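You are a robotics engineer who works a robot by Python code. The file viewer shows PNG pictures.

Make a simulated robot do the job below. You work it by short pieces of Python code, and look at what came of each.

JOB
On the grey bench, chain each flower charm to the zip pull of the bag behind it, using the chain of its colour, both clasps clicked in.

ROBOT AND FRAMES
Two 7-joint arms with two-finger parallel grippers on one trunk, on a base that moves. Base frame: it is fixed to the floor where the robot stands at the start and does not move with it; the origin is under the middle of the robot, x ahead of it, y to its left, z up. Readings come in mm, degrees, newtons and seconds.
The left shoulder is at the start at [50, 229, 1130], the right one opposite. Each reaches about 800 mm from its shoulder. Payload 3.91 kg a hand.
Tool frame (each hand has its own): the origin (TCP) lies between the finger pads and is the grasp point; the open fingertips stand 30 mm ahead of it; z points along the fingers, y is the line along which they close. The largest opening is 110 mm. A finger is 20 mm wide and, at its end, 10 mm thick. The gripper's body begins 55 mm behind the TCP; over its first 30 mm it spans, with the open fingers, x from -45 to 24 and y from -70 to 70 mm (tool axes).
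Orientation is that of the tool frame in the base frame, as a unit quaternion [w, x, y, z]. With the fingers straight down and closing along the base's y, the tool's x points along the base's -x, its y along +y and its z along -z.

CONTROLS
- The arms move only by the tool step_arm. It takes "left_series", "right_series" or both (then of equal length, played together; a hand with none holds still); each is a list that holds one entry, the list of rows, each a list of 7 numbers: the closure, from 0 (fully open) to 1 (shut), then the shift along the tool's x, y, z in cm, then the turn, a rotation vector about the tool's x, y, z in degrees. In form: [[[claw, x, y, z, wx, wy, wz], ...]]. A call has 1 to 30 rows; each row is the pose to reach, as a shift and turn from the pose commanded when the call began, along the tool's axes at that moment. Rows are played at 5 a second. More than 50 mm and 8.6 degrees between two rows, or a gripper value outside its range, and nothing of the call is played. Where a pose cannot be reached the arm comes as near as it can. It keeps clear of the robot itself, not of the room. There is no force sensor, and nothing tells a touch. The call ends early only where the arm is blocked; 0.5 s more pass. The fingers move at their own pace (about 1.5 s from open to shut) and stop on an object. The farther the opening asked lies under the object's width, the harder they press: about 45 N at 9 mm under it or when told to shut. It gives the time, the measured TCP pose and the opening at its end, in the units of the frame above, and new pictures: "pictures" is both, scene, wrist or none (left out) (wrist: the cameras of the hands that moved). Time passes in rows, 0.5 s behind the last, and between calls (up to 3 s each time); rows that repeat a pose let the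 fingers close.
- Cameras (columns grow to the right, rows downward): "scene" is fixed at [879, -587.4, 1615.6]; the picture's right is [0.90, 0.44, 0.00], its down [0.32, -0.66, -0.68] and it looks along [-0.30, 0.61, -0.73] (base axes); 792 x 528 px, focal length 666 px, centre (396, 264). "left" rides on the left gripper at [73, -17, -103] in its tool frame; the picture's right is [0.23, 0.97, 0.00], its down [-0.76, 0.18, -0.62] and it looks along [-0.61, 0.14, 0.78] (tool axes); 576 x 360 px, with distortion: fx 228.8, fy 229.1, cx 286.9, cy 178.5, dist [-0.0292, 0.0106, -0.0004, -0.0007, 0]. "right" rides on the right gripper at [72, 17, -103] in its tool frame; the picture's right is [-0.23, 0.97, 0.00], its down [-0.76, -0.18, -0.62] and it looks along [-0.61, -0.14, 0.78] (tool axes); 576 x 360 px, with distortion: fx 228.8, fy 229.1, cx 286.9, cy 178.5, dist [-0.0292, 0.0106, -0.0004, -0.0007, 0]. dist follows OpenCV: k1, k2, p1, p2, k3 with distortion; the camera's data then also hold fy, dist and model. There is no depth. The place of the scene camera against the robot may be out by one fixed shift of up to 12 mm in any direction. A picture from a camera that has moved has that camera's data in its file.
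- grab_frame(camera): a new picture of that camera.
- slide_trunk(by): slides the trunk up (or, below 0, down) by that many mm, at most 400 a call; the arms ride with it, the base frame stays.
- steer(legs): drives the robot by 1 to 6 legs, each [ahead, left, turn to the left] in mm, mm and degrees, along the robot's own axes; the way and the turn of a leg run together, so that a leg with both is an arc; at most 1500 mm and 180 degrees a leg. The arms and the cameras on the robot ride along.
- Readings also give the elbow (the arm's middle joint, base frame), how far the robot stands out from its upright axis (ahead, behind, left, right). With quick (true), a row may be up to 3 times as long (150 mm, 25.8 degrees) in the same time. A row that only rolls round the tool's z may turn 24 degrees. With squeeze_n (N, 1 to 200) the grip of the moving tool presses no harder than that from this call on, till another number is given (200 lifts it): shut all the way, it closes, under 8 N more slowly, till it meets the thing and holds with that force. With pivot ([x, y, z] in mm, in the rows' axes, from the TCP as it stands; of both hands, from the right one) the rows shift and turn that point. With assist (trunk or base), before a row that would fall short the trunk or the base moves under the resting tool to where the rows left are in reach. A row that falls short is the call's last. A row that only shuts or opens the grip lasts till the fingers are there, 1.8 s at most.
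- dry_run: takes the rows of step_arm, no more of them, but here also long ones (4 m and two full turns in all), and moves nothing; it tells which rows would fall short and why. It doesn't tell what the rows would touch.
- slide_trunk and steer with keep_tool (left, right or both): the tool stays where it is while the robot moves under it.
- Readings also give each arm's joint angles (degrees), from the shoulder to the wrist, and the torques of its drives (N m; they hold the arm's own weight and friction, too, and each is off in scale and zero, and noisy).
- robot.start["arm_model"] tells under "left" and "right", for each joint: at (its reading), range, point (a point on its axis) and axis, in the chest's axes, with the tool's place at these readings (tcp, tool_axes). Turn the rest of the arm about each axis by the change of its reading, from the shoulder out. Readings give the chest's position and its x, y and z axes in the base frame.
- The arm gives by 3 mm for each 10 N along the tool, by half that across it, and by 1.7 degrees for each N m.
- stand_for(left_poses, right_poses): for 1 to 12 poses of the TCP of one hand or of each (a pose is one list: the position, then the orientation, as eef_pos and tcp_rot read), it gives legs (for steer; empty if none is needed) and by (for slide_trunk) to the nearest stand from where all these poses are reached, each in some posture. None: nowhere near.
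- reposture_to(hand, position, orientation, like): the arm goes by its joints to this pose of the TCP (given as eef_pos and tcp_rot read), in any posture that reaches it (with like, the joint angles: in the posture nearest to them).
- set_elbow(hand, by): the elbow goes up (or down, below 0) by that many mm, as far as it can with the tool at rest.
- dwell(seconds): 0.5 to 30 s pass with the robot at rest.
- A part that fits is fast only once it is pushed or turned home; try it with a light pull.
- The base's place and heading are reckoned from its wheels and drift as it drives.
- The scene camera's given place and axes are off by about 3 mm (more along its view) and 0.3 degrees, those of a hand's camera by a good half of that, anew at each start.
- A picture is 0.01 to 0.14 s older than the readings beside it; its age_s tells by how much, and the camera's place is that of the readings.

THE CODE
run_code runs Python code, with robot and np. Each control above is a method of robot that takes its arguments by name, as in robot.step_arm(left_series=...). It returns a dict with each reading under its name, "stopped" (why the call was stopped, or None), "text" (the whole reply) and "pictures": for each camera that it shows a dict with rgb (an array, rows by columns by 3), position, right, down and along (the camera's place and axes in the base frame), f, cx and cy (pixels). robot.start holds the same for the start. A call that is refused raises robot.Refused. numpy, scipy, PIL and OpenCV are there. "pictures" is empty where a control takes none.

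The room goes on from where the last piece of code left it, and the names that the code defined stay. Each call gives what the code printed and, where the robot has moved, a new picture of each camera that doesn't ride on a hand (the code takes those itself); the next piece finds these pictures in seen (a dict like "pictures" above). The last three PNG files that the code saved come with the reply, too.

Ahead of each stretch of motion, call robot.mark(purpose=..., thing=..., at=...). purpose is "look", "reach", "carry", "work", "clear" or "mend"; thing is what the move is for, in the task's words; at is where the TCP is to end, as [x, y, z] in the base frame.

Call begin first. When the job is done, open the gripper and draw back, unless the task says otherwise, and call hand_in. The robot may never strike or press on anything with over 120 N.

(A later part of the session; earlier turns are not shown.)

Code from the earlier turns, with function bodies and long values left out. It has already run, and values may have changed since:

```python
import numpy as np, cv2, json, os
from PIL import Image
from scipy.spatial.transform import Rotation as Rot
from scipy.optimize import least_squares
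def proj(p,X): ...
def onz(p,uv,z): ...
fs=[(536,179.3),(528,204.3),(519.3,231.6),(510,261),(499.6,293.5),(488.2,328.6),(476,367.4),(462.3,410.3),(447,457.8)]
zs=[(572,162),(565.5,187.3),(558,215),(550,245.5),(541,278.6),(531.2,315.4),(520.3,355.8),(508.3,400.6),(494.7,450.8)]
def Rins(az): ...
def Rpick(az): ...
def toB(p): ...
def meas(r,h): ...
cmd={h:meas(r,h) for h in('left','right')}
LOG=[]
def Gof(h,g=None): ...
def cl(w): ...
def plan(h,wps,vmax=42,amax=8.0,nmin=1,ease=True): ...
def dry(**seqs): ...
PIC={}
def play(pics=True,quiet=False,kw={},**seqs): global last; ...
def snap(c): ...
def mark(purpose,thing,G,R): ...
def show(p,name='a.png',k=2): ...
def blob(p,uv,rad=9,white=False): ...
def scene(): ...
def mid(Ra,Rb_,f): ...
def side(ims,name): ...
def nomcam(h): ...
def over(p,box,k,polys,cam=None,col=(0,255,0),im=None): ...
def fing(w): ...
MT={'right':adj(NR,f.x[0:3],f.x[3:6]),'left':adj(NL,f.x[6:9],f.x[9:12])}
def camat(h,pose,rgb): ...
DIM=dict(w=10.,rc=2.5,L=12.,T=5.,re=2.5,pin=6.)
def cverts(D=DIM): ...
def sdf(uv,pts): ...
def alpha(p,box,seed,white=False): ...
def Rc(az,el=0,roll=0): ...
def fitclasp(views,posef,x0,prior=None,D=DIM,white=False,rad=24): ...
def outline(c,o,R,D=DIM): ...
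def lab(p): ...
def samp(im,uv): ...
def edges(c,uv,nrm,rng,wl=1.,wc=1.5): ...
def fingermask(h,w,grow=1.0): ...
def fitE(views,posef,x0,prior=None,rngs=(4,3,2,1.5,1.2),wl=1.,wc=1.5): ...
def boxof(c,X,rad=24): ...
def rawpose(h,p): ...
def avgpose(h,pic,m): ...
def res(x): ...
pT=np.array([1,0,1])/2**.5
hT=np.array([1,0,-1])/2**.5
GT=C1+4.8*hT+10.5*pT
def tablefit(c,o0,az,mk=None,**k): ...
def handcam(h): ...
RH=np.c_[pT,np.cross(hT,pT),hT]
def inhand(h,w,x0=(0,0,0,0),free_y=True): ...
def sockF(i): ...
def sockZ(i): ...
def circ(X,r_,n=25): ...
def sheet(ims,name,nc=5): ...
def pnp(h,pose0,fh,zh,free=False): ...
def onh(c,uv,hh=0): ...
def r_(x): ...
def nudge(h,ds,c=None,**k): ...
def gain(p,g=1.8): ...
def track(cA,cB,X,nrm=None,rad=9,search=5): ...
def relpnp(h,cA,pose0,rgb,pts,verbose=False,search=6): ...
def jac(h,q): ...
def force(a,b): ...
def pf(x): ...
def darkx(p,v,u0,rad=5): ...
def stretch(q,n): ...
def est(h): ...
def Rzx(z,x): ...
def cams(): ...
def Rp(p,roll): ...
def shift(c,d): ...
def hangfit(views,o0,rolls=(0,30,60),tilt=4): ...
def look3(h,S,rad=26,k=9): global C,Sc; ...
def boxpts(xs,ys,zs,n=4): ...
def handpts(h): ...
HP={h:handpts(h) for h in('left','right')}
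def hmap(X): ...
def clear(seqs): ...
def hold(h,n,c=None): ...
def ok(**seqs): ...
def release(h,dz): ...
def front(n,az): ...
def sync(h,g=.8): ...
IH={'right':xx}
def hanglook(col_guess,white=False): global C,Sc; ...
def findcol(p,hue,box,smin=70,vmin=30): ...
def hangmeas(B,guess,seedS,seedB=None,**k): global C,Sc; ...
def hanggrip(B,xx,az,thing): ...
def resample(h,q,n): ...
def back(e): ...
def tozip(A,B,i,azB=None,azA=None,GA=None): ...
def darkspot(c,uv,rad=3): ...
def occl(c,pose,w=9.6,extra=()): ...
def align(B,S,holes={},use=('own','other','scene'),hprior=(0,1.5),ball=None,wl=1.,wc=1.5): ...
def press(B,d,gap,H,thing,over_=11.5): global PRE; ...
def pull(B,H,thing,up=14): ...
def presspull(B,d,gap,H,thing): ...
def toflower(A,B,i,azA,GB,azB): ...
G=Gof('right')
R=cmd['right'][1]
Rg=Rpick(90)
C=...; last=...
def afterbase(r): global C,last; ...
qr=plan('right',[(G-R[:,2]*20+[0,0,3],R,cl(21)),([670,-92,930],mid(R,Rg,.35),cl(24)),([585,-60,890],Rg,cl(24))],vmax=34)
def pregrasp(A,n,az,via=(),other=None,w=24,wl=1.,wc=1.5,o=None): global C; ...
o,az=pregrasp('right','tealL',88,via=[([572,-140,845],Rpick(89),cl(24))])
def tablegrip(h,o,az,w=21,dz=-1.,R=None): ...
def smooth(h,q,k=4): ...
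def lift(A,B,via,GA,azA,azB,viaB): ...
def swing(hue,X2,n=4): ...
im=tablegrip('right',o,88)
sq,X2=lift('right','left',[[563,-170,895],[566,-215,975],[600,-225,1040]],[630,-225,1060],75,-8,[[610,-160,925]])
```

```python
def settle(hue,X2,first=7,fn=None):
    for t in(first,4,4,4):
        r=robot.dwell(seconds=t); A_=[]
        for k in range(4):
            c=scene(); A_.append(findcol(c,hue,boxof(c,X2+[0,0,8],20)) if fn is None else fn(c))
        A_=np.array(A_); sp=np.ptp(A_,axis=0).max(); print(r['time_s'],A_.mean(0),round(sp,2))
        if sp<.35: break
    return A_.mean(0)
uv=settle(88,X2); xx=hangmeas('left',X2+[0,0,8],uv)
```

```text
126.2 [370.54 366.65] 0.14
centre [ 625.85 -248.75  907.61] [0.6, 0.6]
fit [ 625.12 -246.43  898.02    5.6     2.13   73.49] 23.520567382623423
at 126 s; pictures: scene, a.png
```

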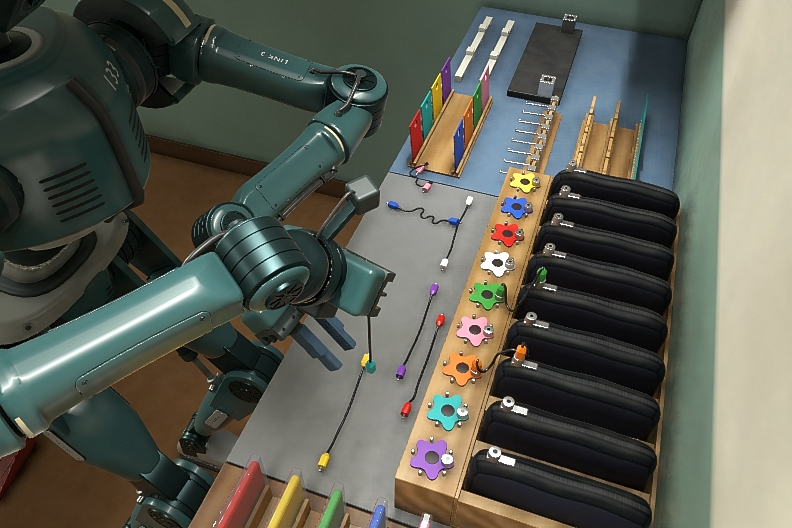

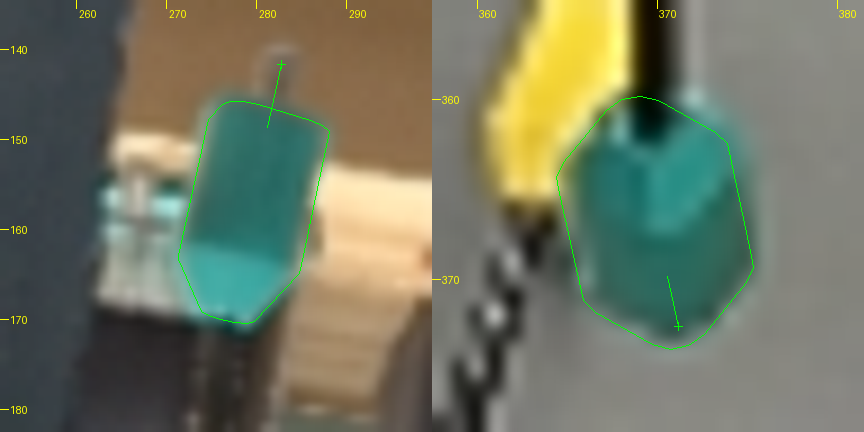

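```python
xx=np.array([625.6,-246.7,898,0,2,-16])
x_=hanggrip('left',xx,-14,"dangling second clasp of the teal chain"); os.replace('a.png','b.png')
if x_ is not None and 8.8<LOG[-1]['w']<10.3:
    sq,S,RB=tozip('right','left',7)
    if ok(**sq):
        mark("carry","teal clasp to the zip pull",S,RB); r=play(**sq); C=cams(); Sc=scene(); d,gap,H=align('left',S)
```

```text
{'left': 6} every row is in reach {'left': (110, 1), 'hands': (63, 3)}
#47 left t=127.9 G=[ 625.99 -247.01  898.  ] err=[-0.55  0.54  0.16] rot=[ 0.25 -0.16  0.28] w=9.5 q=[  80   14  -94  109 -146   83  -94] elb=[ 482.   91. 1074.] chz=1129.3
in hand [-0.98  0.17 -2.06  2.25] 6.771206052722141
span [134. 119. 108. 102.  98.  96.  97. 101. 107. 109.]
{'right': 10, 'left': 10} every row is in reach {'left': (15, 9), 'right': (99, 9), 'hands': (36, 5)}
#48 right t=130.6 G=[ 767.53 -344.84 1012.4 ] err=[ 0.47 -0.04 -0.78] rot=[-0.03  0.09  0.09] w=9.6 q=[ 98  39 -96  64 -49  62 -54] elb=[ 433. -597. 1159.] chz=1127.6
#49 left t=130.6 G=[ 799.53 -264.84  961.9 ] err=[ 2.22 -0.13 -1.34] rot=[-0.24 -0.07 -0.03] w=9.5 q=[  87    5  -87   66 -127   59 -129] elb=[ 493.   39. 1112.] chz=1127.6
holes {'own': array([287.82, 118.99]), 'other': array([286.09,  71.72]), 'scene': array([508.26, 400.49])} H-S [ 0.11 -0.34  0.35]
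fit p,y,h,tilt [0.59 0.7  2.01 3.19 2.7 ] sd [0.1  0.22 0.45 2.09] ball-hole [-1.18  0.32  7.2 ] face gap 12.4
at 132 s; pictures: scene, b.png, a.png
```

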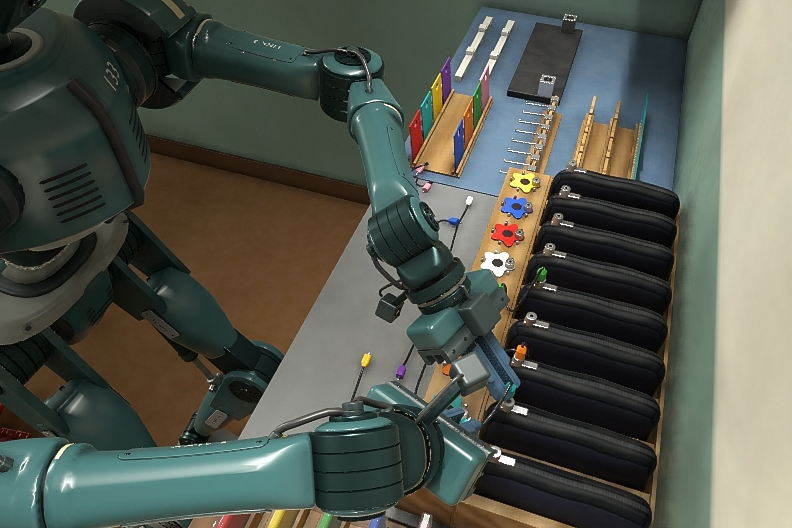

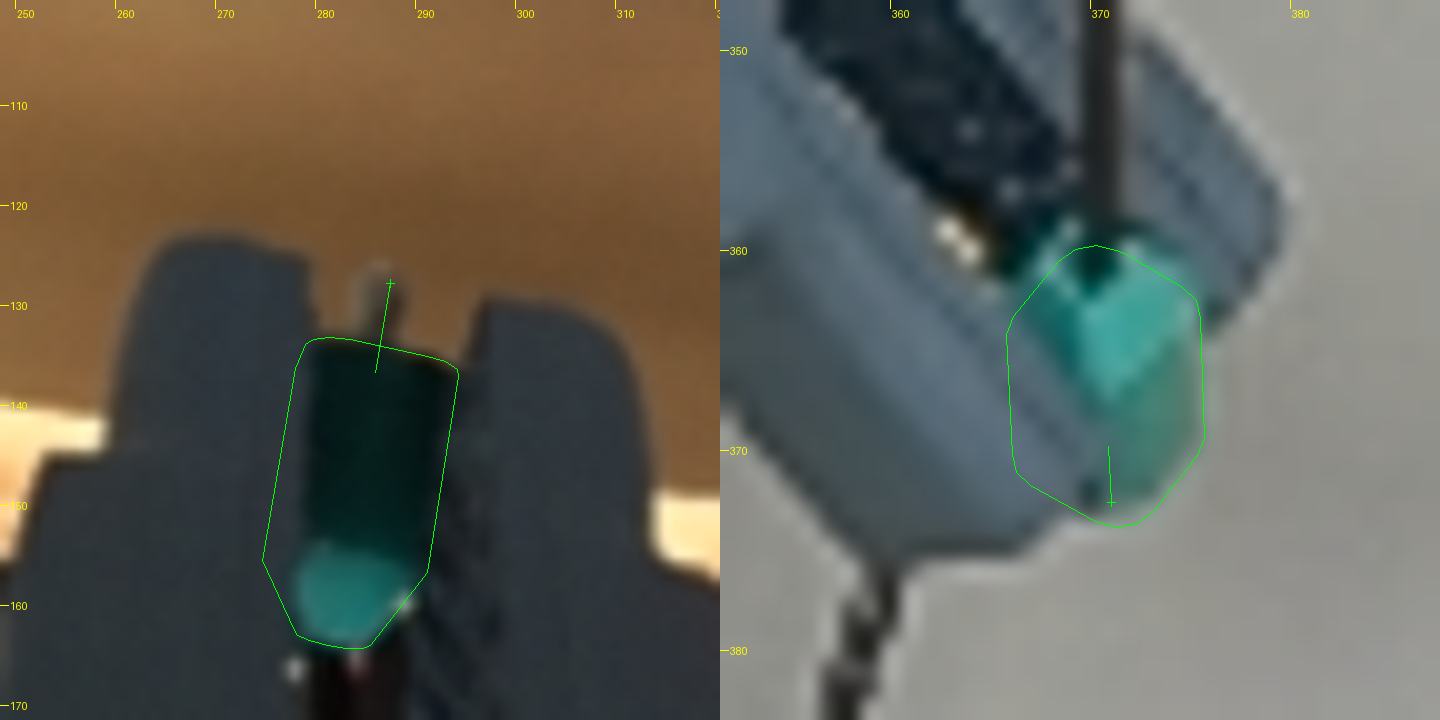

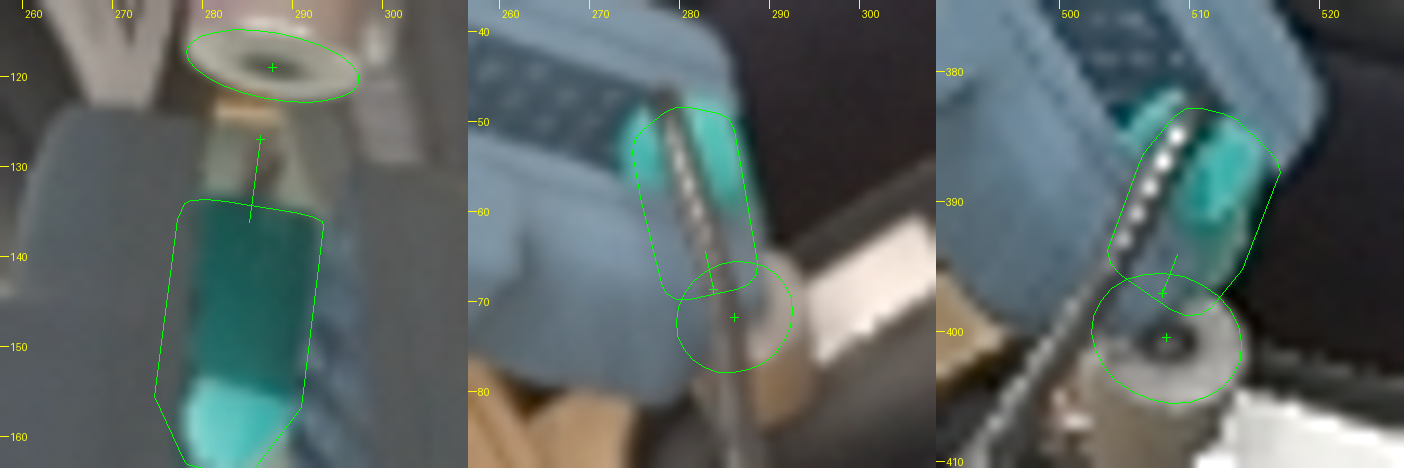

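```python
_edges=edges; KEY=[None]
def edges(c,uv,nrm,rng,wl=1.,wc=1.5):
    if KEY[0] is None: return _edges(c,uv,nrm,rng,wl,wc)
    t=np.arange(-rng-2,rng+1.5,.1); Q=uv[:,None,:]+t[None,:,None]*nrm[:,None,:]
    M=samp(lab(c),Q)@KEY[0]; off=np.zeros(len(uv)); mx=np.zeros(len(uv))
    for i,m in enumerate(M):
        j=m.argmax(); lo=m[j:].min(); hi=m[j]
        if hi<9 or hi-lo<9: continue
        th=(hi+max(lo,-hi*.5))/2; k=j+np.where(m[j:]>th)[0][-1]
        if k>=len(t)-1: continue
        off[i]=t[k]+.1*(m[k]-th)/(m[k]-m[k+1]); mx[i]=(hi-lo) if off[i]>-max(rng*.6,.9) else 0
    return off,mx
def key(c,uv): v=samp(lab(c),np.array([uv],float))[0]*[0,1,1]; return v/np.linalg.norm(v)
def align(B,S,holes={},use=('own','other','scene'),hprior=(0,1.5),tprior=1.5,col=True):
    A='left' if B=='right' else 'right'; cs={'own':C[B],'other':C[A],'scene':Sc}; cs={k:cs[k] for k in use}
    hp={k:np.array(holes[k],float) if k in holes else darkspot(c,proj(c,S),4 if k=='own' else 3) for k,c in cs.items() if not(k in holes and holes[k] is None)}
    f=least_squares(lambda x:np.concatenate([(x-S)/1.5]+[(proj(cs[k],x)-uv)/{'own':1.,'other':1.2,'scene':1.}[k] for k,uv in hp.items()]),S.copy()); H=f.x
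    cs={k:(shift(c,hp[k]-proj(c,H)) if k in hp else c) for k,c in cs.items()}; pB=est(B); R=pB[1]@RH; o0=pB[0]+pB[1]@(GT+IH[B][0]*pT)
    pf=lambda x:(o0+R@x[:3],R@Rc(x[4],x[3]),DIM)
    KEY[0]=key(C[B],proj(MT[B],GT-14.5*pT+2*hT)) if col is True else (None if col is False else col)
    try: xx,f=fitE([(c,occl(c,pB)) for c in cs.values()],pf,[0,0,hprior[0],0,0],prior=lambda x:np.array([x[0]/1.5,x[1]/1.5,(x[2]-hprior[0])/hprior[1],x[3]/tprior,x[4]/.3]),rngs=(3,2.5,2,1.5,1.3))
    finally: KEY[0]=None
    o,R2,_=pf(xx); Bl=o+R2[:,0]*5.2
    print('holes',hp,'H-S',H-S); print('fit p,y,h,tilt',xx,'sd',np.sqrt(np.diag(np.linalg.inv(f.jac.T@f.jac)))[:4],'ball-hole',Bl-H,'face gap',round(o[2]-H[2],1))
    side([over(gain(c,1.4),boxof(c,H+[0,0,13],27 if k!='scene' else 17),9 if k!='scene' else 14,outline(c,o,R2)+[circ(H,6.5),H[None]]) for k,c in cs.items()],'a.png')
    return H-Bl,o[2]-H[2],H
d,gap,H=align('left',S,{'other':(286.3,70.5),'scene':(508.3,400.7)})
```

```text
holes {'own': array([287.82, 118.99]), 'other': array([286.3,  70.5]), 'scene': array([508.3, 400.7])} H-S [ 0.36 -0.25  0.38]
fit p,y,h,tilt [ 0.2   0.08  1.38 -3.87  0.13] sd [0.11 0.11 0.39 2.28] ball-hole [0.05 0.6  7.55] face gap 12.7
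at 132 s; pictures: a.png
```

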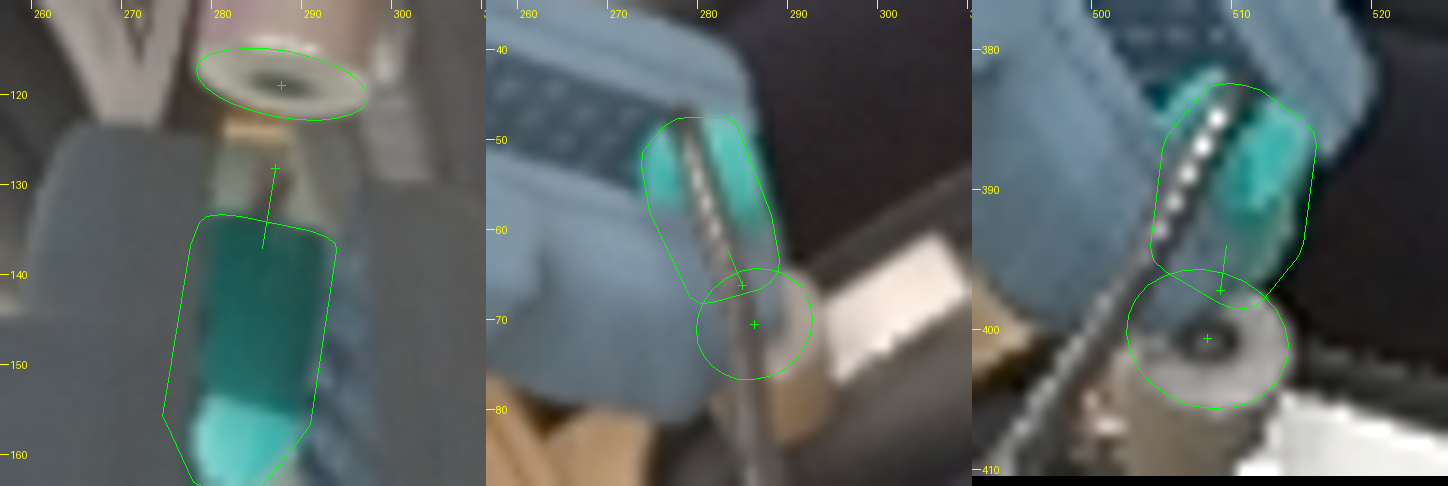

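```python
e=presspull('left',np.array([.7,-.45]),12.6,H,"teal clasp in the zip pull")
```

```text
#50 left t=133.5 G=[ 800.23 -265.29  937.8 ] err=[-0.14 -0.08  9.36] rot=[-0.76 -1.32 -0.11] w=9.5 q=[  86    5  -88   67 -130   57 -127] elb=[ 491.   45. 1102.] chz=1128.4
force [-2.62  1.3  21.67] face-hole [ 1.05 -1.55 -0.37]
#51 left t=134.9 G=[ 800.23 -265.29  951.8 ] err=[ 0.14  1.39 -2.84] rot=[-0.21  0.08 -0.02] w=9.5 q=[  86    5  -88   66 -128   58 -129] elb=[ 488.   46. 1110.] chz=1128.1
force [ 2.69 -1.19 -2.67] face-hole [0.88 0.9  2.09]
at 135 s; pictures: scene, a.png
```

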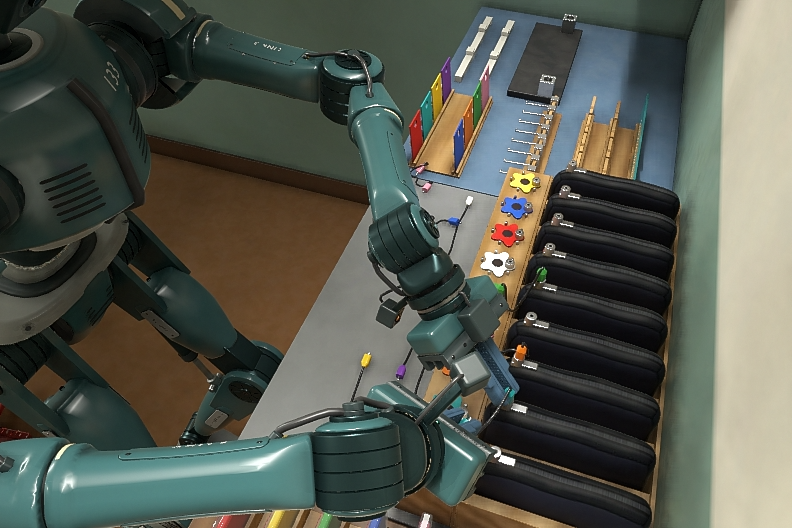

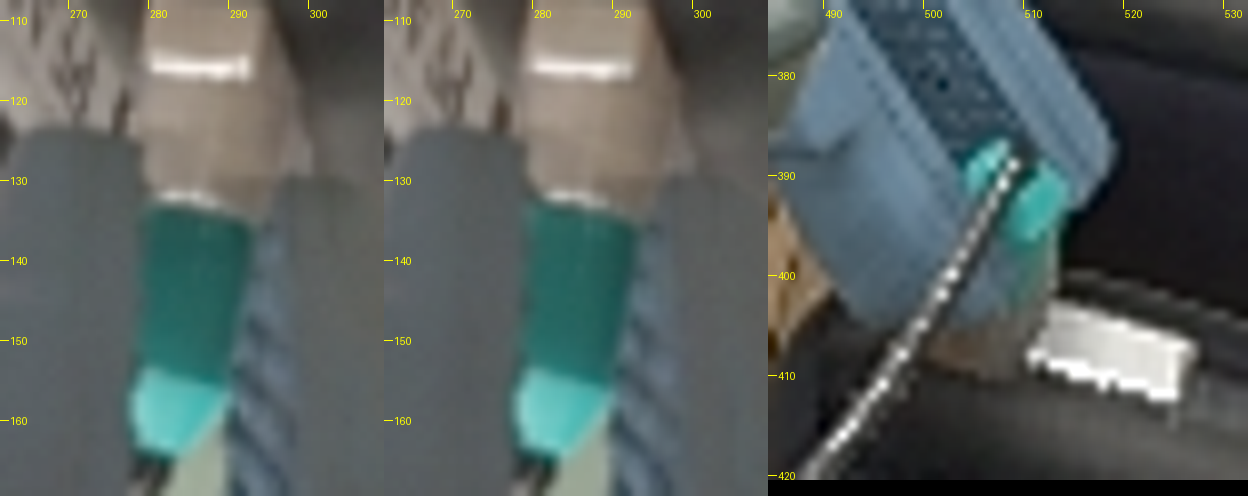

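```python
def toflower(A,B,i,azA,GB,RBn,viaB=None):
    sg=1 if A=='left' else -1; S=sockF(i); RA=Rins(azA); sync(A,.4)
    G=Gof(B);R=cmd[B][1]; GB=np.array(GB,float)
    v=G*.45+GB*.55+[-12,0,38] if viaB is None else viaB
    qb=plan(B,[(G-R[:,2]*20+[0,0,1],R,cl(21)),(v,mid(R,RBn,.35),cl(24)),(GB,RBn,cl(24))],vmax=32)
    R0_=cmd[A][1]
    qa=hold(A,3)+plan(A,[(S+[2,48*sg,92],mid(R0_,RA,.45),1),(S+[5,6*sg,52],mid(R0_,RA,.93),1),(S+[2,0,24],RA,1),(S+[0,0,13.5],RA,1)],vmax=26)
    top=sockZ(i)+[0,0,19]; print('span',max([np.linalg.norm(back(a)-top) for a in qa]))
    return {A:qa,B:qb},S,RA
mark("clear","teal clasp in the zip pull",[628,-140,880],Rpick(-85))
release('left',-2.8)
sq,S,RA=toflower('right','left',7,-5,[628,-140,880],Rpick(-85),viaB=[690,-165,985])
if ok(**sq):
    mark("carry","other teal clasp to the teal flower",S,RA); r=play(**sq); C=cams(); Sc=scene()
    d,gap,H=align('right',S,use=('own','scene'),hprior=(0,1)); show(PIC['left'],'b.png')
```

```text
span 113.66923826160121
{'right': 21, 'left': 19} every row is in reach {'left': (51, 0), 'right': (23, 19), 'hands': (48, 13)}
#53 right t=140.8 G=[ 749.93 -264.64  912.3 ] err=[-1.85 -0.41 -0.74] rot=[ 0.04  0.18 -0.01] w=9.6 q=[ 108   15 -126   93 -124   57  -79] elb=[ 472. -489. 1215.] chz=1129.3
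#54 left t=140.8 G=[ 628. -140.  880.] err=[ 1.73  0.1  -1.38] rot=[-0.25 -0.17 -0.08] w=23.7 q=[ 55  39 -57  94 -86  65 -44] elb=[395. 220. 990.] chz=1129.3
holes {'own': array([283.57, 117.92]), 'scene': array([462.7, 409.4])} H-S [-0.19 -0.2   0.3 ]
fit p,y,h,tilt [ 0.21  0.22 -0.23 -3.4  -0.3 ] sd [0.15 0.12 0.26 1.94] ball-hole [-1.09 -0.46  8.72] face gap 13.9
at 141 s; pictures: scene, a.png, b.png
```

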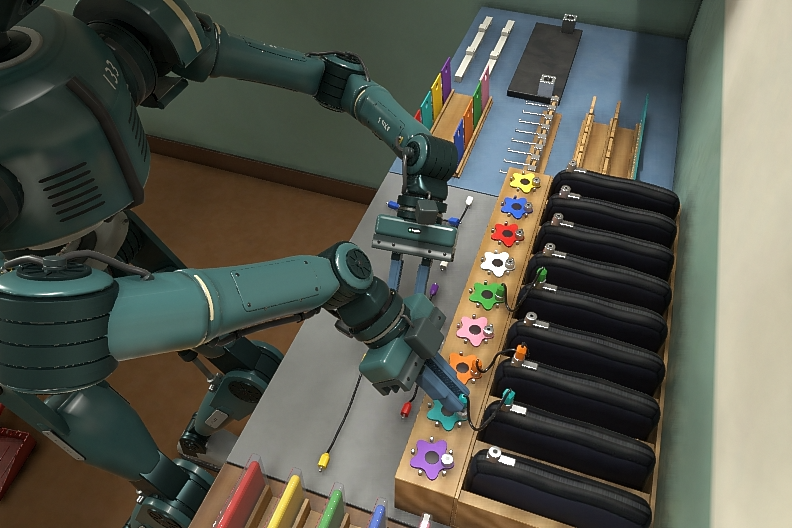

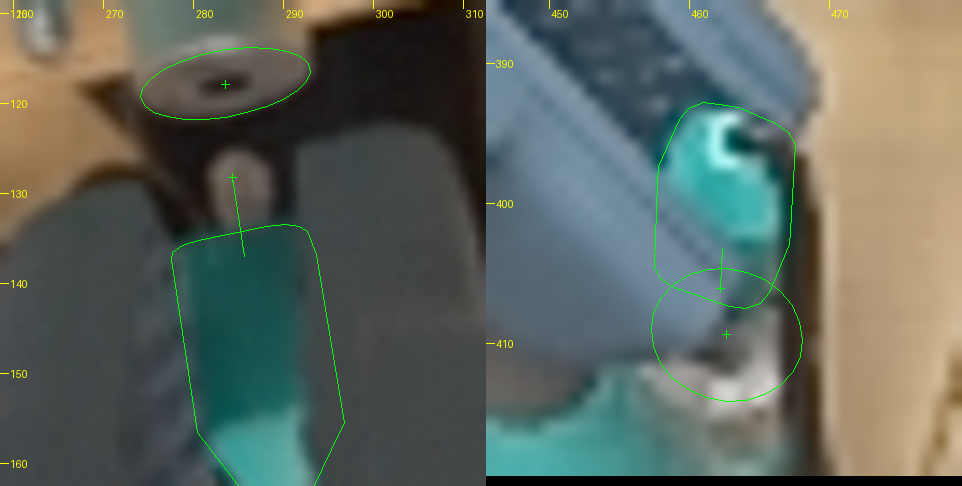

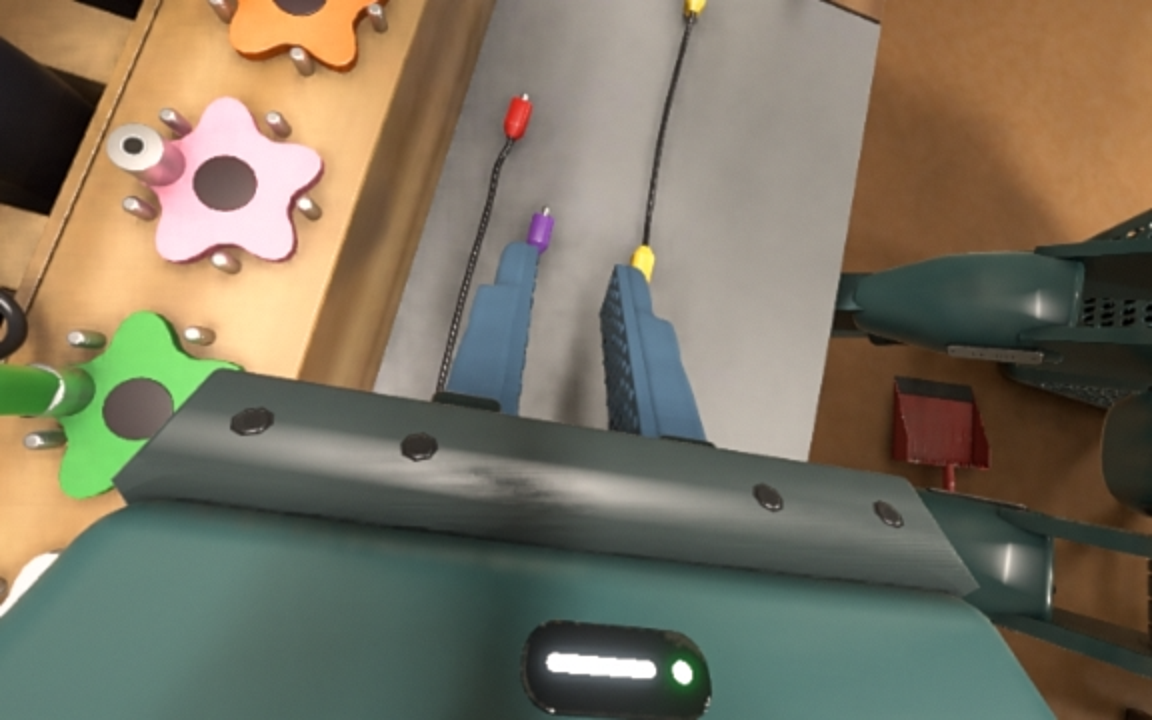

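```python
d,gap,H=align('right',S,use=('own','scene'),holes={'scene':fs[7]},hprior=(.3,.8),tprior=.5)
```

```text
holes {'own': array([283.57, 117.92]), 'scene': array([462.3, 410.3])} H-S [-0.13 -0.43  0.14]
fit p,y,h,tilt [ 0.25  0.29  0.32 -0.57 -0.32] sd [0.14 0.11 0.24 0.89] ball-hole [-1.96 -0.22  8.84] face gap 14.0
at 141 s; pictures: a.png
```

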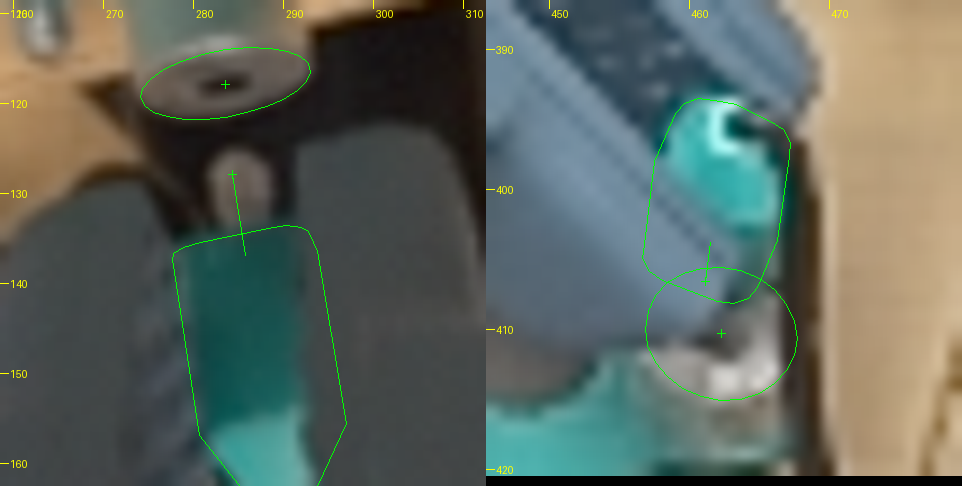

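```python
e=presspull('right',np.array([1.7,0]),13.9,H,"teal clasp in the teal flower")
```

```text
#55 right t=142.5 G=[ 751.63 -264.64  886.9 ] err=[ 0.75  0.19 10.26] rot=[ 0.11 -1.07 -0.18] w=9.6 q=[ 106   14 -126   92 -128   57  -76] elb=[ 477. -481. 1202.] chz=1130.8
force [-2.9  -1.76 16.65] face-hole [ 2.89  0.83 -0.43]
#56 right t=143.4 G=[ 751.63 -264.64  900.9 ] err=[-1.2   1.53 -1.04] rot=[0.25 0.16 0.08] w=9.6 q=[ 107   15 -126   92 -126   57  -78] elb=[ 475. -484. 1205.] chz=1130.1
force [ 2.01  0.77 -1.95] face-hole [0.51 0.97 2.18]
at 143 s; pictures: scene, a.png
```

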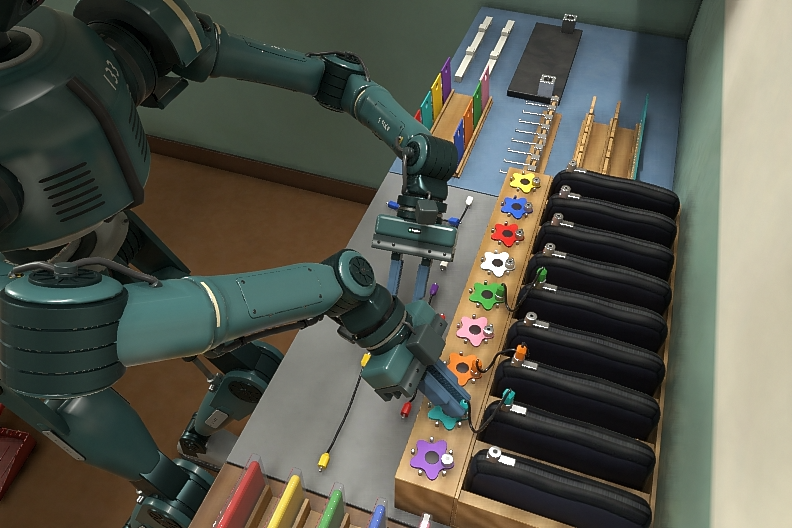

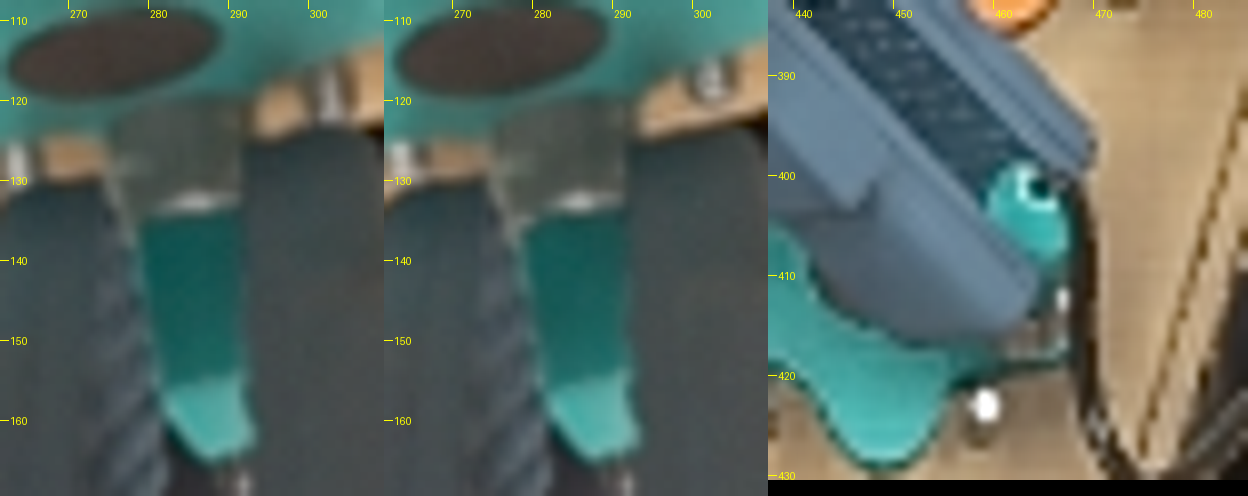

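```python
def retreat(h,GB,RBn,via=None,w=26):
    G=Gof(h);R=cmd[h][1]; GB=np.array(GB,float); v=G*.5+GB*.5+[0,0,22] if via is None else via
    return plan(h,[(G-R[:,2]*20+[0,0,3],R,cl(21)),(v,mid(R,RBn,.4),cl(24)),(GB,RBn,cl(w))],vmax=32)
print(tablefit(C['left'],front('purpleR',-90),-90,fingermask('left',24)), 'wall',[onz(C['left'],uv,801.8) for uv in((246,4),(190,190))])
mark("clear","teal clasp in the flower",[620,-325,925],Rins(10))
release('right',-2.6)
o,az=pregrasp('left','purpleR',-84,via=[([634,-165,850],Rpick(-84),cl(22))],other={'right':retreat('right',[620,-325,925],Rins(10))},w=22,o=front('purpleR',-90))
show(PIC['left'],'b.png')
```

```text
(array([ 644.28, -186.01,  806.9 ]), np.float64(-89.00618187715787), np.float64(1.4967415758285465)) wall [array([ 699.71, -293.33,  801.8 ]), array([697.32, -89.04, 801.8 ])]
{'left': 4, 'right': 7} every row is in reach {'left': (38, 3), 'right': (32, 0), 'hands': (65, 1)}
#58 left t=146.1 G=[ 640.93 -180.33  826.9 ] err=[-1.   -0.26  1.42] rot=[-0.28  0.08 -0.05] w=22.2 q=[ 52  32 -61  87 -92  60 -45] elb=[404. 186. 970.] chz=1129.8
#59 right t=146.1 G=[ 620. -325.  925.] err=[-1.29  0.61 -0.04] rot=[ 0.19 -0.04 -0.37] w=25.6 q=[ 113   42 -126  130 -140   60  -82] elb=[ 407. -614. 1212.] chz=1129.8
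[ 643.97 -187.2   806.9 ] -88.85265491082225 2.5321030665364903
at 146 s; pictures: scene, a.png, b.png
```

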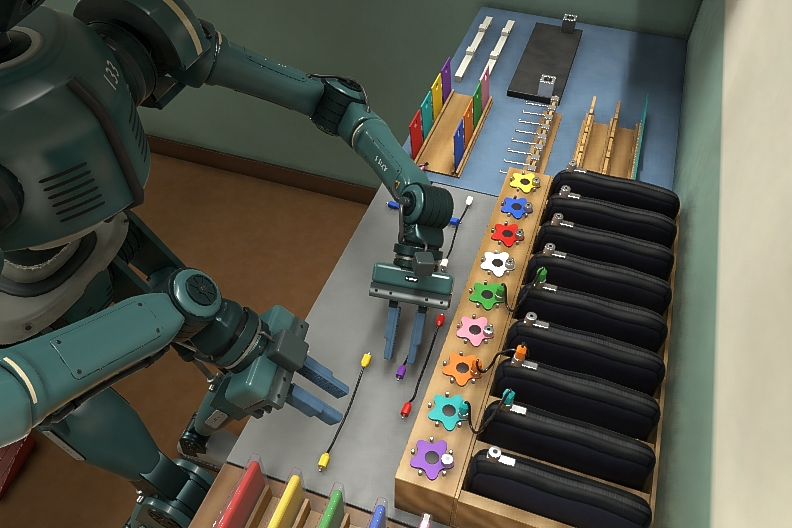

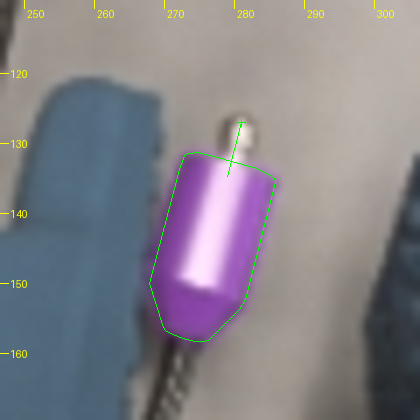

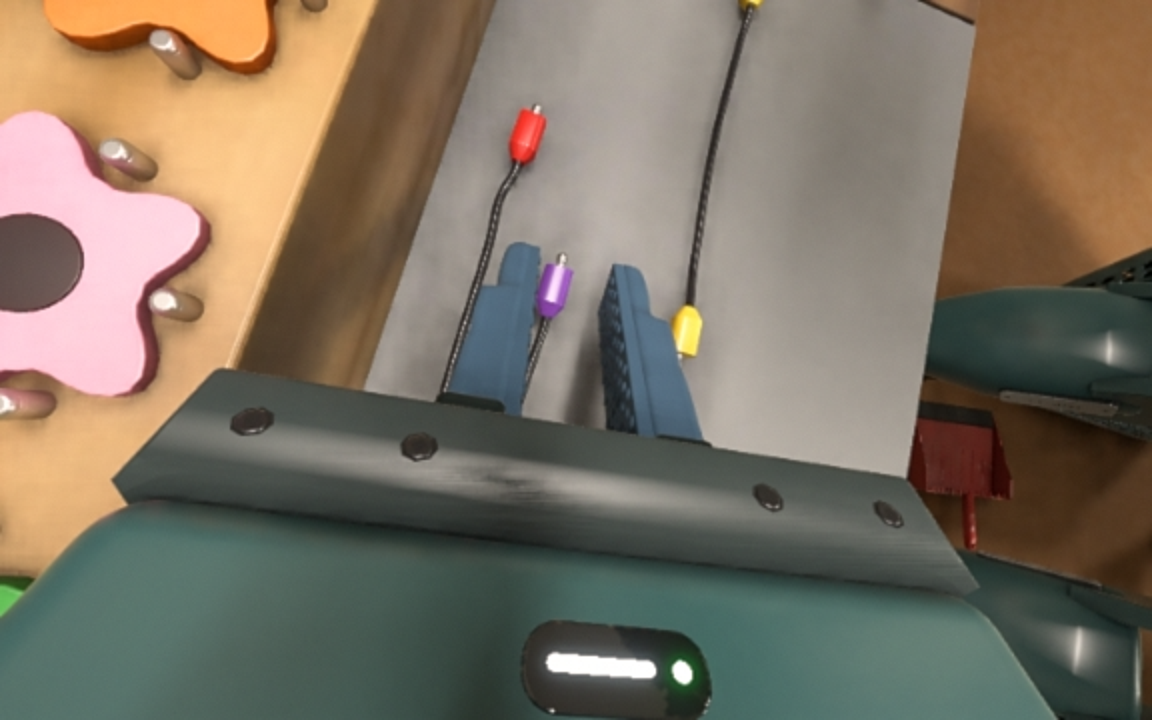

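```python
print('wall top',[onz(C['left'],uv,884) for uv in((188.5,0),(116,183))])
R=Rpick(-83); X=HP['left']@R.T+(o-R@GT); print('max u below ledge top',X[X[:,2]<895][:,0].max())
im=tablegrip('left',o,-83,w=19,dz=-.8); im.resize((500,500)).save('b.png')
```

```text
wall top [array([ 698.93, -205.88,  884.  ]), array([ 699.65, -126.14,  884.  ])]
max u below ledge top 692.8842112861212
#60 left t=147.7 G=[ 644.26 -187.04  806.1 ] err=[ 0.62  1.22 -1.58] rot=[-0.13  0.18 -0.38] w=9.6 q=[ 51  30 -62  84 -93  58 -46] elb=[403. 176. 962.] chz=1129.8
in hand [-0.   -0.01 -4.77  0.24] 2.944674852560616 z 804.8281811306647
at 148 s; pictures: scene, b.png
```

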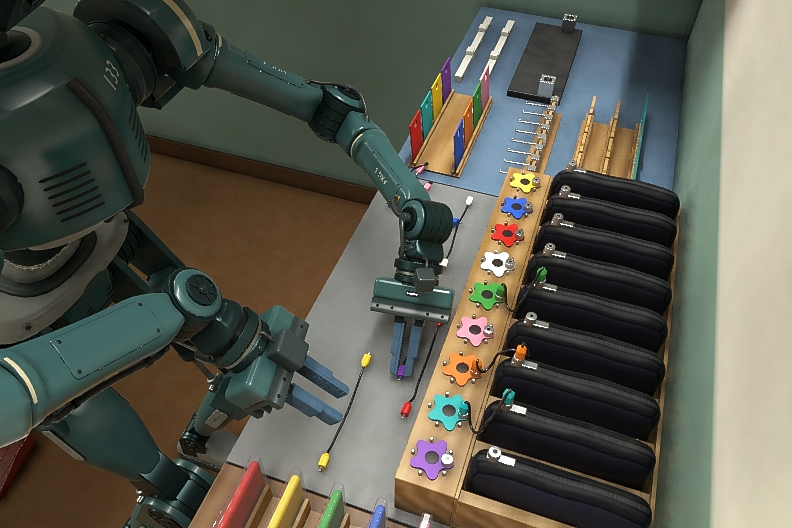

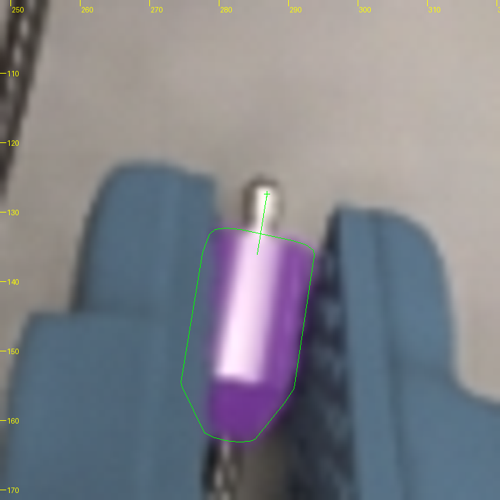

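```python
GA=[636,-245,1060]
sq,X2=lift('left','right',[[636,-160,890],[632,-165,960],[633,-190,1015]],GA,-75,8,[[600,-270,912]])
if ok(**sq):
    mark("carry","purple chain, lifted so its second clasp dangles",GA,Rpick(-75))
    r=play(**sq); uv=settle(140,X2,9); xx=hangmeas('right',X2+[0,0,8],uv)
```

```text
{'left': 15, 'right': 15} every row is in reach {'left': (21, 0), 'right': (42, 0), 'hands': (83, 12)}
#61 left t=151.1 G=[ 636. -245. 1060.] err=[ 0.12 -0.04 -1.68] rot=[-0.04  0.02  0.02] w=9.6 q=[ 78  23 -57  95 -93  73  -9] elb=[ 468.  148. 1080.] chz=1129.8
#62 right t=151.1 G=[ 594.27 -227.31  897.6 ] err=[-0.07  1.8   0.96] rot=[-0.03  0.04  0.04] w=25.6 q=[ 104   21 -118  125 -140   74  -68] elb=[ 469. -509. 1191.] chz=1129.8
160.9 [380.97 352.72] 0.11
centre [ 630.93 -223.95  907.52] [0.3, 0.3]
fit [ 630.83 -222.95  898.97    0.06    2.39   66.72] 19.401586051766774
at 161 s; pictures: scene, a.png
```

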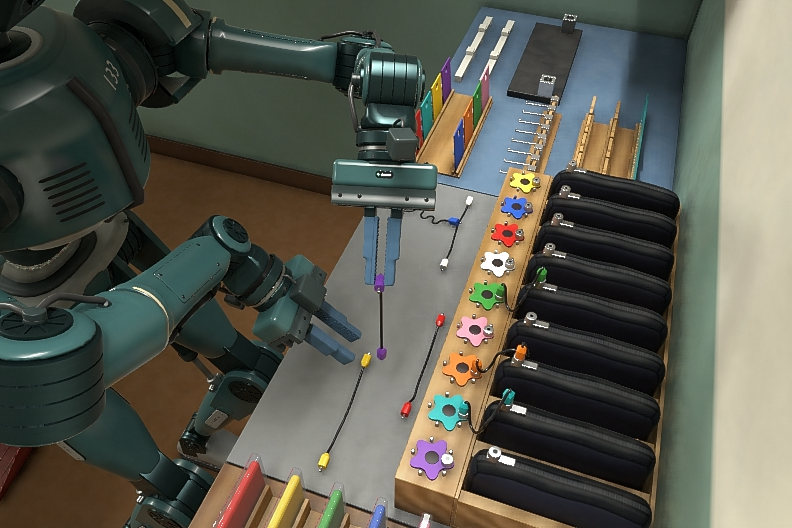

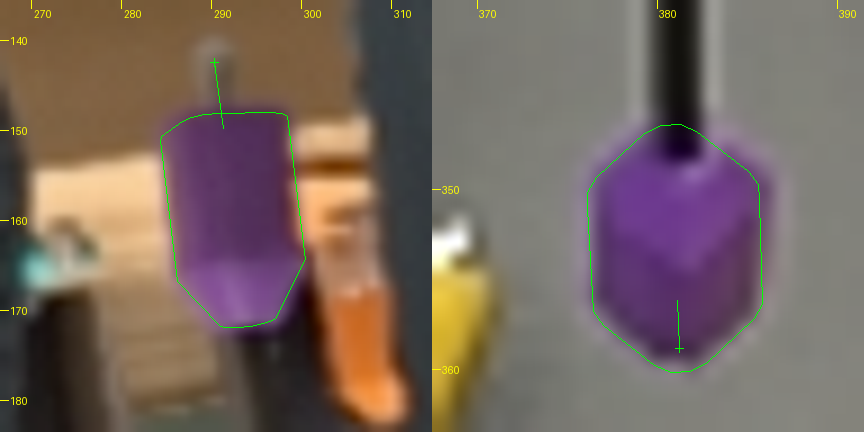

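```python
x_=hanggrip('right',xx,-18,"dangling second clasp of the purple chain")
if x_ is not None: Image.open('a.png').resize((960,480)).save('b.png')
if x_ is not None and 8.8<LOG[-1]['w']<10.3:
    sq,S,RB=tozip('left','right',8,azB=15)
    if ok(**sq):
        mark("carry","purple clasp to the zip pull",S,RB); r=play(**sq); C=cams(); Sc=scene(); d,gap,H=align('right',S,holes={'scene':zs[8]})
```

```text
{'right': 7} every row is in reach {'right': (111, 0), 'hands': (49, 4)}
#63 right t=163.3 G=[ 631.2  -223.33  898.97] err=[-0.45 -0.73 -0.52] rot=[ 0.12  0.2  -0.03] w=9.4 q=[ 100    9 -113  107 -127   88  -58] elb=[ 485. -455. 1175.] chz=1129.8
in hand [-0.31 -0.04 -3.22  1.9 ] 4.356183411839379
span [132. 117. 107. 101. 100. 103. 107. 110. 111. 110. 109.]
{'left': 11, 'right': 11} every row is in reach {'left': (83, 10), 'right': (15, 10), 'hands': (35, 4)}
#64 left t=166.5 G=[ 767.34 -250.42 1012.4 ] err=[ 1.34  0.12 -0.18] rot=[-0.08  0.06  0.13] w=9.6 q=[ 79  10 -59  59 -94  68 -29] elb=[ 485.   74. 1081.] chz=1129.1
#65 right t=166.5 G=[ 799.34 -330.42  961.9 ] err=[-1.16  0.   -1.04] rot=[-0.03  0.11 -0.31] w=9.4 q=[ 106   33 -116   88 -112   41 -125] elb=[ 441. -575. 1197.] chz=1129.1
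holes {'own': array([282.44, 118.47]), 'other': array([286.52,  71.13]), 'scene': array([494.7, 450.8])} H-S [ 0.6  -0.54 -0.35]
fit p,y,h,tilt [ 0.67 -0.12 -0.28 -1.69 -0.19] sd [0.12 0.08 0.24 1.38] ball-hole [-1.43  0.    7.86] face gap 13.1
at 168 s; pictures: scene, b.png, a.png
```

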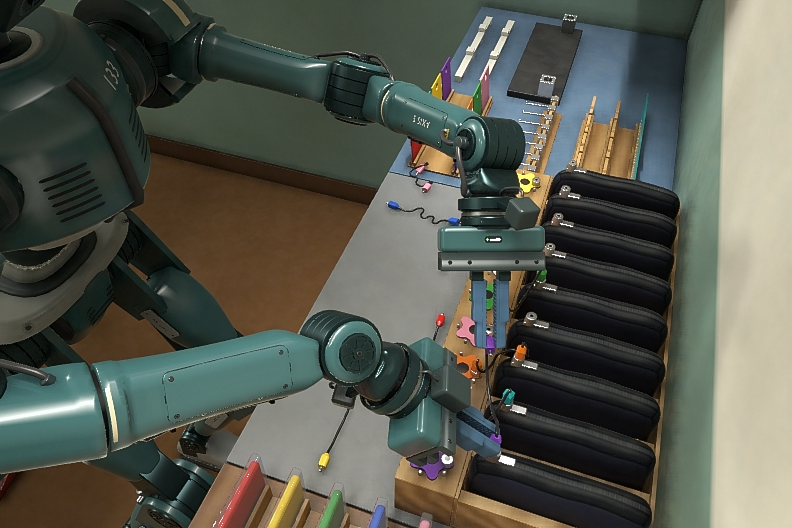

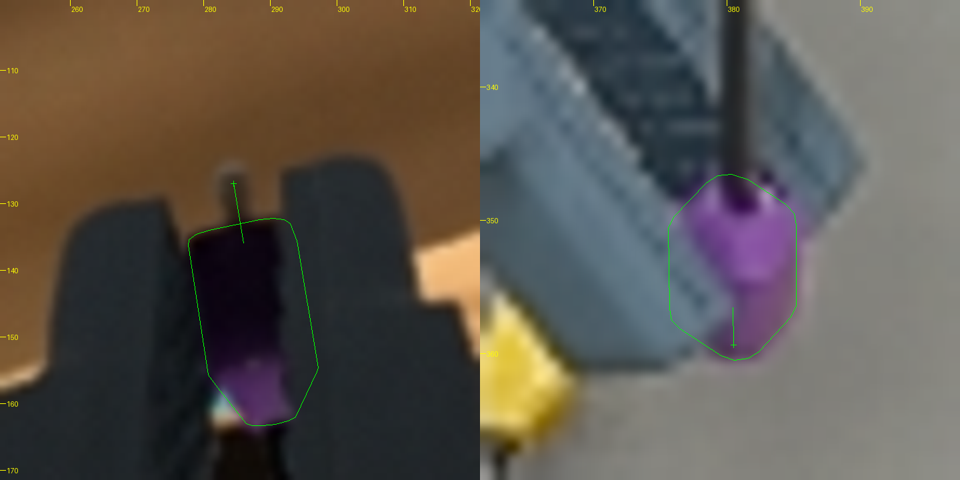

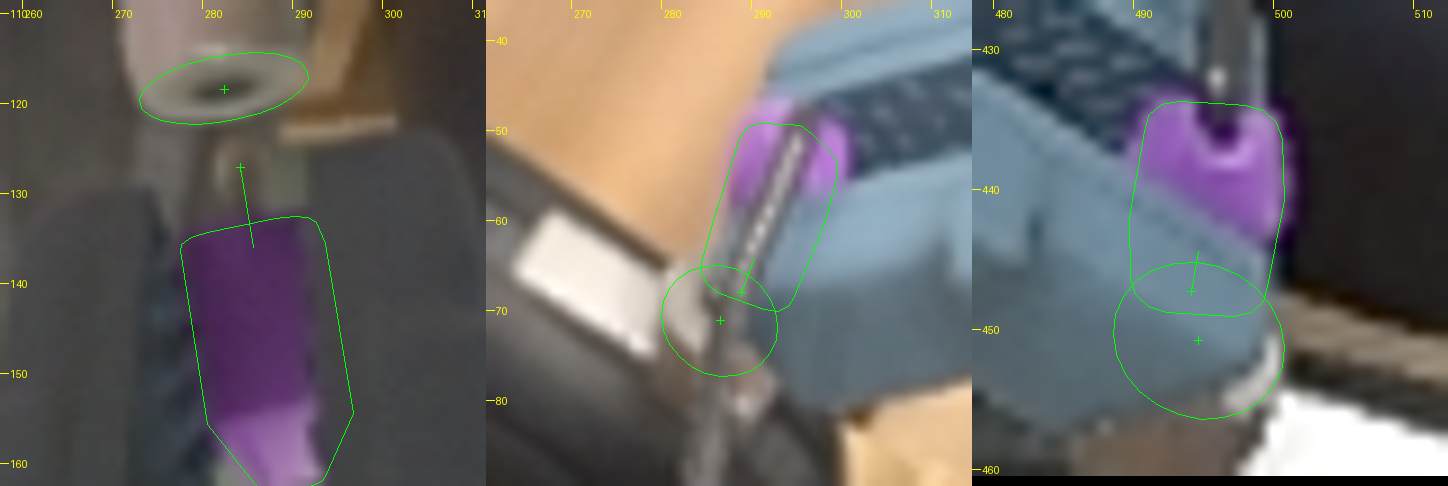

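```python
d,gap,H=align('right',S,holes={'scene':zs[8],'other':(286.2,69.2)},tprior=1)
e=presspull('right',d,gap,H,"purple clasp in the zip pull") if np.linalg.norm(d[:2]-[1.5,0])<.9 else None
```

```text
holes {'own': array([282.44, 118.47]), 'other': array([286.2,  69.2]), 'scene': array([494.7, 450.8])} H-S [ 0.89 -0.77 -0.18]
fit p,y,h,tilt [ 0.37  0.07  0.27 -0.52 -0.28] sd [0.11 0.08 0.18 0.96] ball-hole [-2.3  -0.1   7.98] face gap 13.2
#66 right t=169.5 G=[ 801.64 -330.32  937.22] err=[-0.33 -0.77 11.94] rot=[ 0.36 -1.2  -0.44] w=9.4 q=[ 104   33 -116   87 -116   39 -122] elb=[ 442. -577. 1186.] chz=1128.9
force [-1.76 -2.48 15.57] face-hole [1.49 0.45 1.48]
#67 right t=170.5 G=[ 801.64 -330.32  951.22] err=[ 0.19 -0.63 -1.46] rot=[ 0.07  0.12 -0.26] w=9.4 q=[ 105   33 -117   86 -113   39 -124] elb=[ 442. -574. 1194.] chz=1130.6
force [ 0.12 -0.46 -0.3 ] face-hole [1.92 0.33 2.58]
at 170 s; pictures: scene, a.png
```

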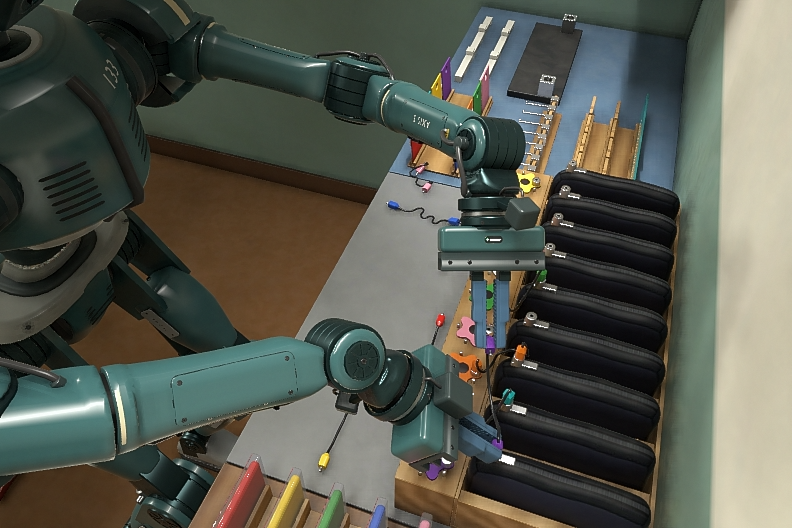

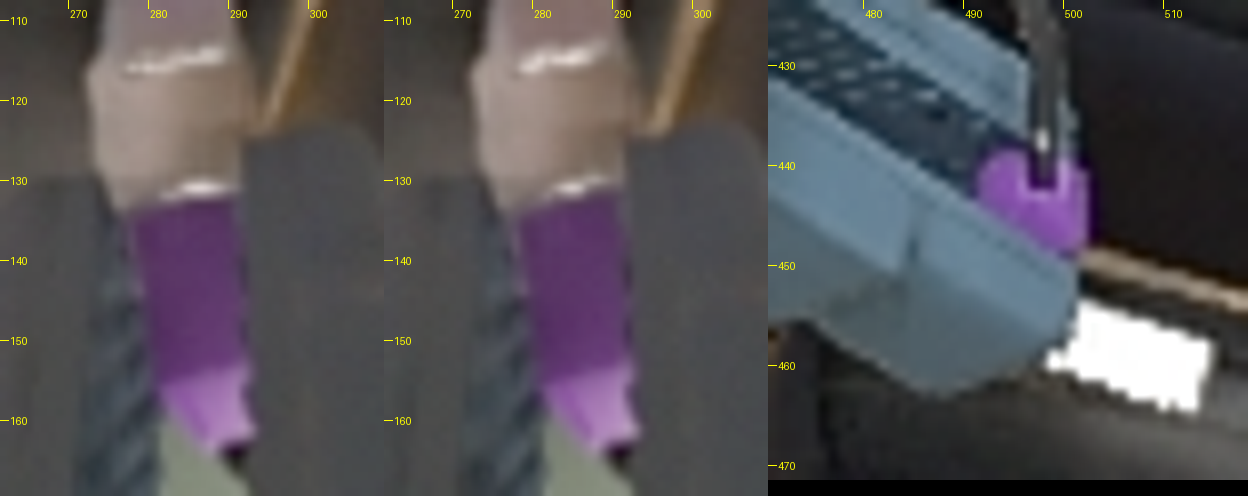

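```python
mark("clear","purple clasp in the zip pull",[660,-455,985],Rins(22))
release('right',-2.2)
sq,S,RA=toflower('left','right',8,-8,[660,-455,985],Rins(22))
if ok(**sq):
    mark("carry","other purple clasp to the purple flower",S,RA); r=play(**sq); C=cams(); Sc=scene()
    d,gap,H=align('left',S,use=('own','scene'),holes={'scene':fs[8]},hprior=(.5,1),tprior=.5)
```

```text
span 113.52261601191755
{'left': 22, 'right': 8} every row is in reach {'left': (23, 20), 'right': (50, 0), 'hands': (50, 0)}
#69 left t=176.5 G=[ 749.74 -330.22  912.3 ] err=[ 2.17  0.54 -0.14] rot=[ 0.17  0.21 -0.31] w=9.6 q=[  90   -9 -102   63 -129   64 -102] elb=[ 482.  -32. 1127.] chz=1129.7
#70 right t=176.5 G=[ 660. -455.  985.] err=[-1.02  0.5  -1.24] rot=[ 0.05 -0.28 -0.05] w=23.6 q=[ 120   71 -122  119 -108   42 -146] elb=[ 284. -708. 1176.] chz=1129.7
holes {'own': array([286.99, 114.95]), 'scene': array([447. , 457.8])} H-S [-0.31 -0.28 -0.23]
fit p,y,h,tilt [-0.67  0.32  2.51 -0.28  0.35] sd [0.11 0.09 0.19 0.58] ball-hole [-0.51  1.1   9.38] face gap 14.6
at 177 s; pictures: scene, a.png
```

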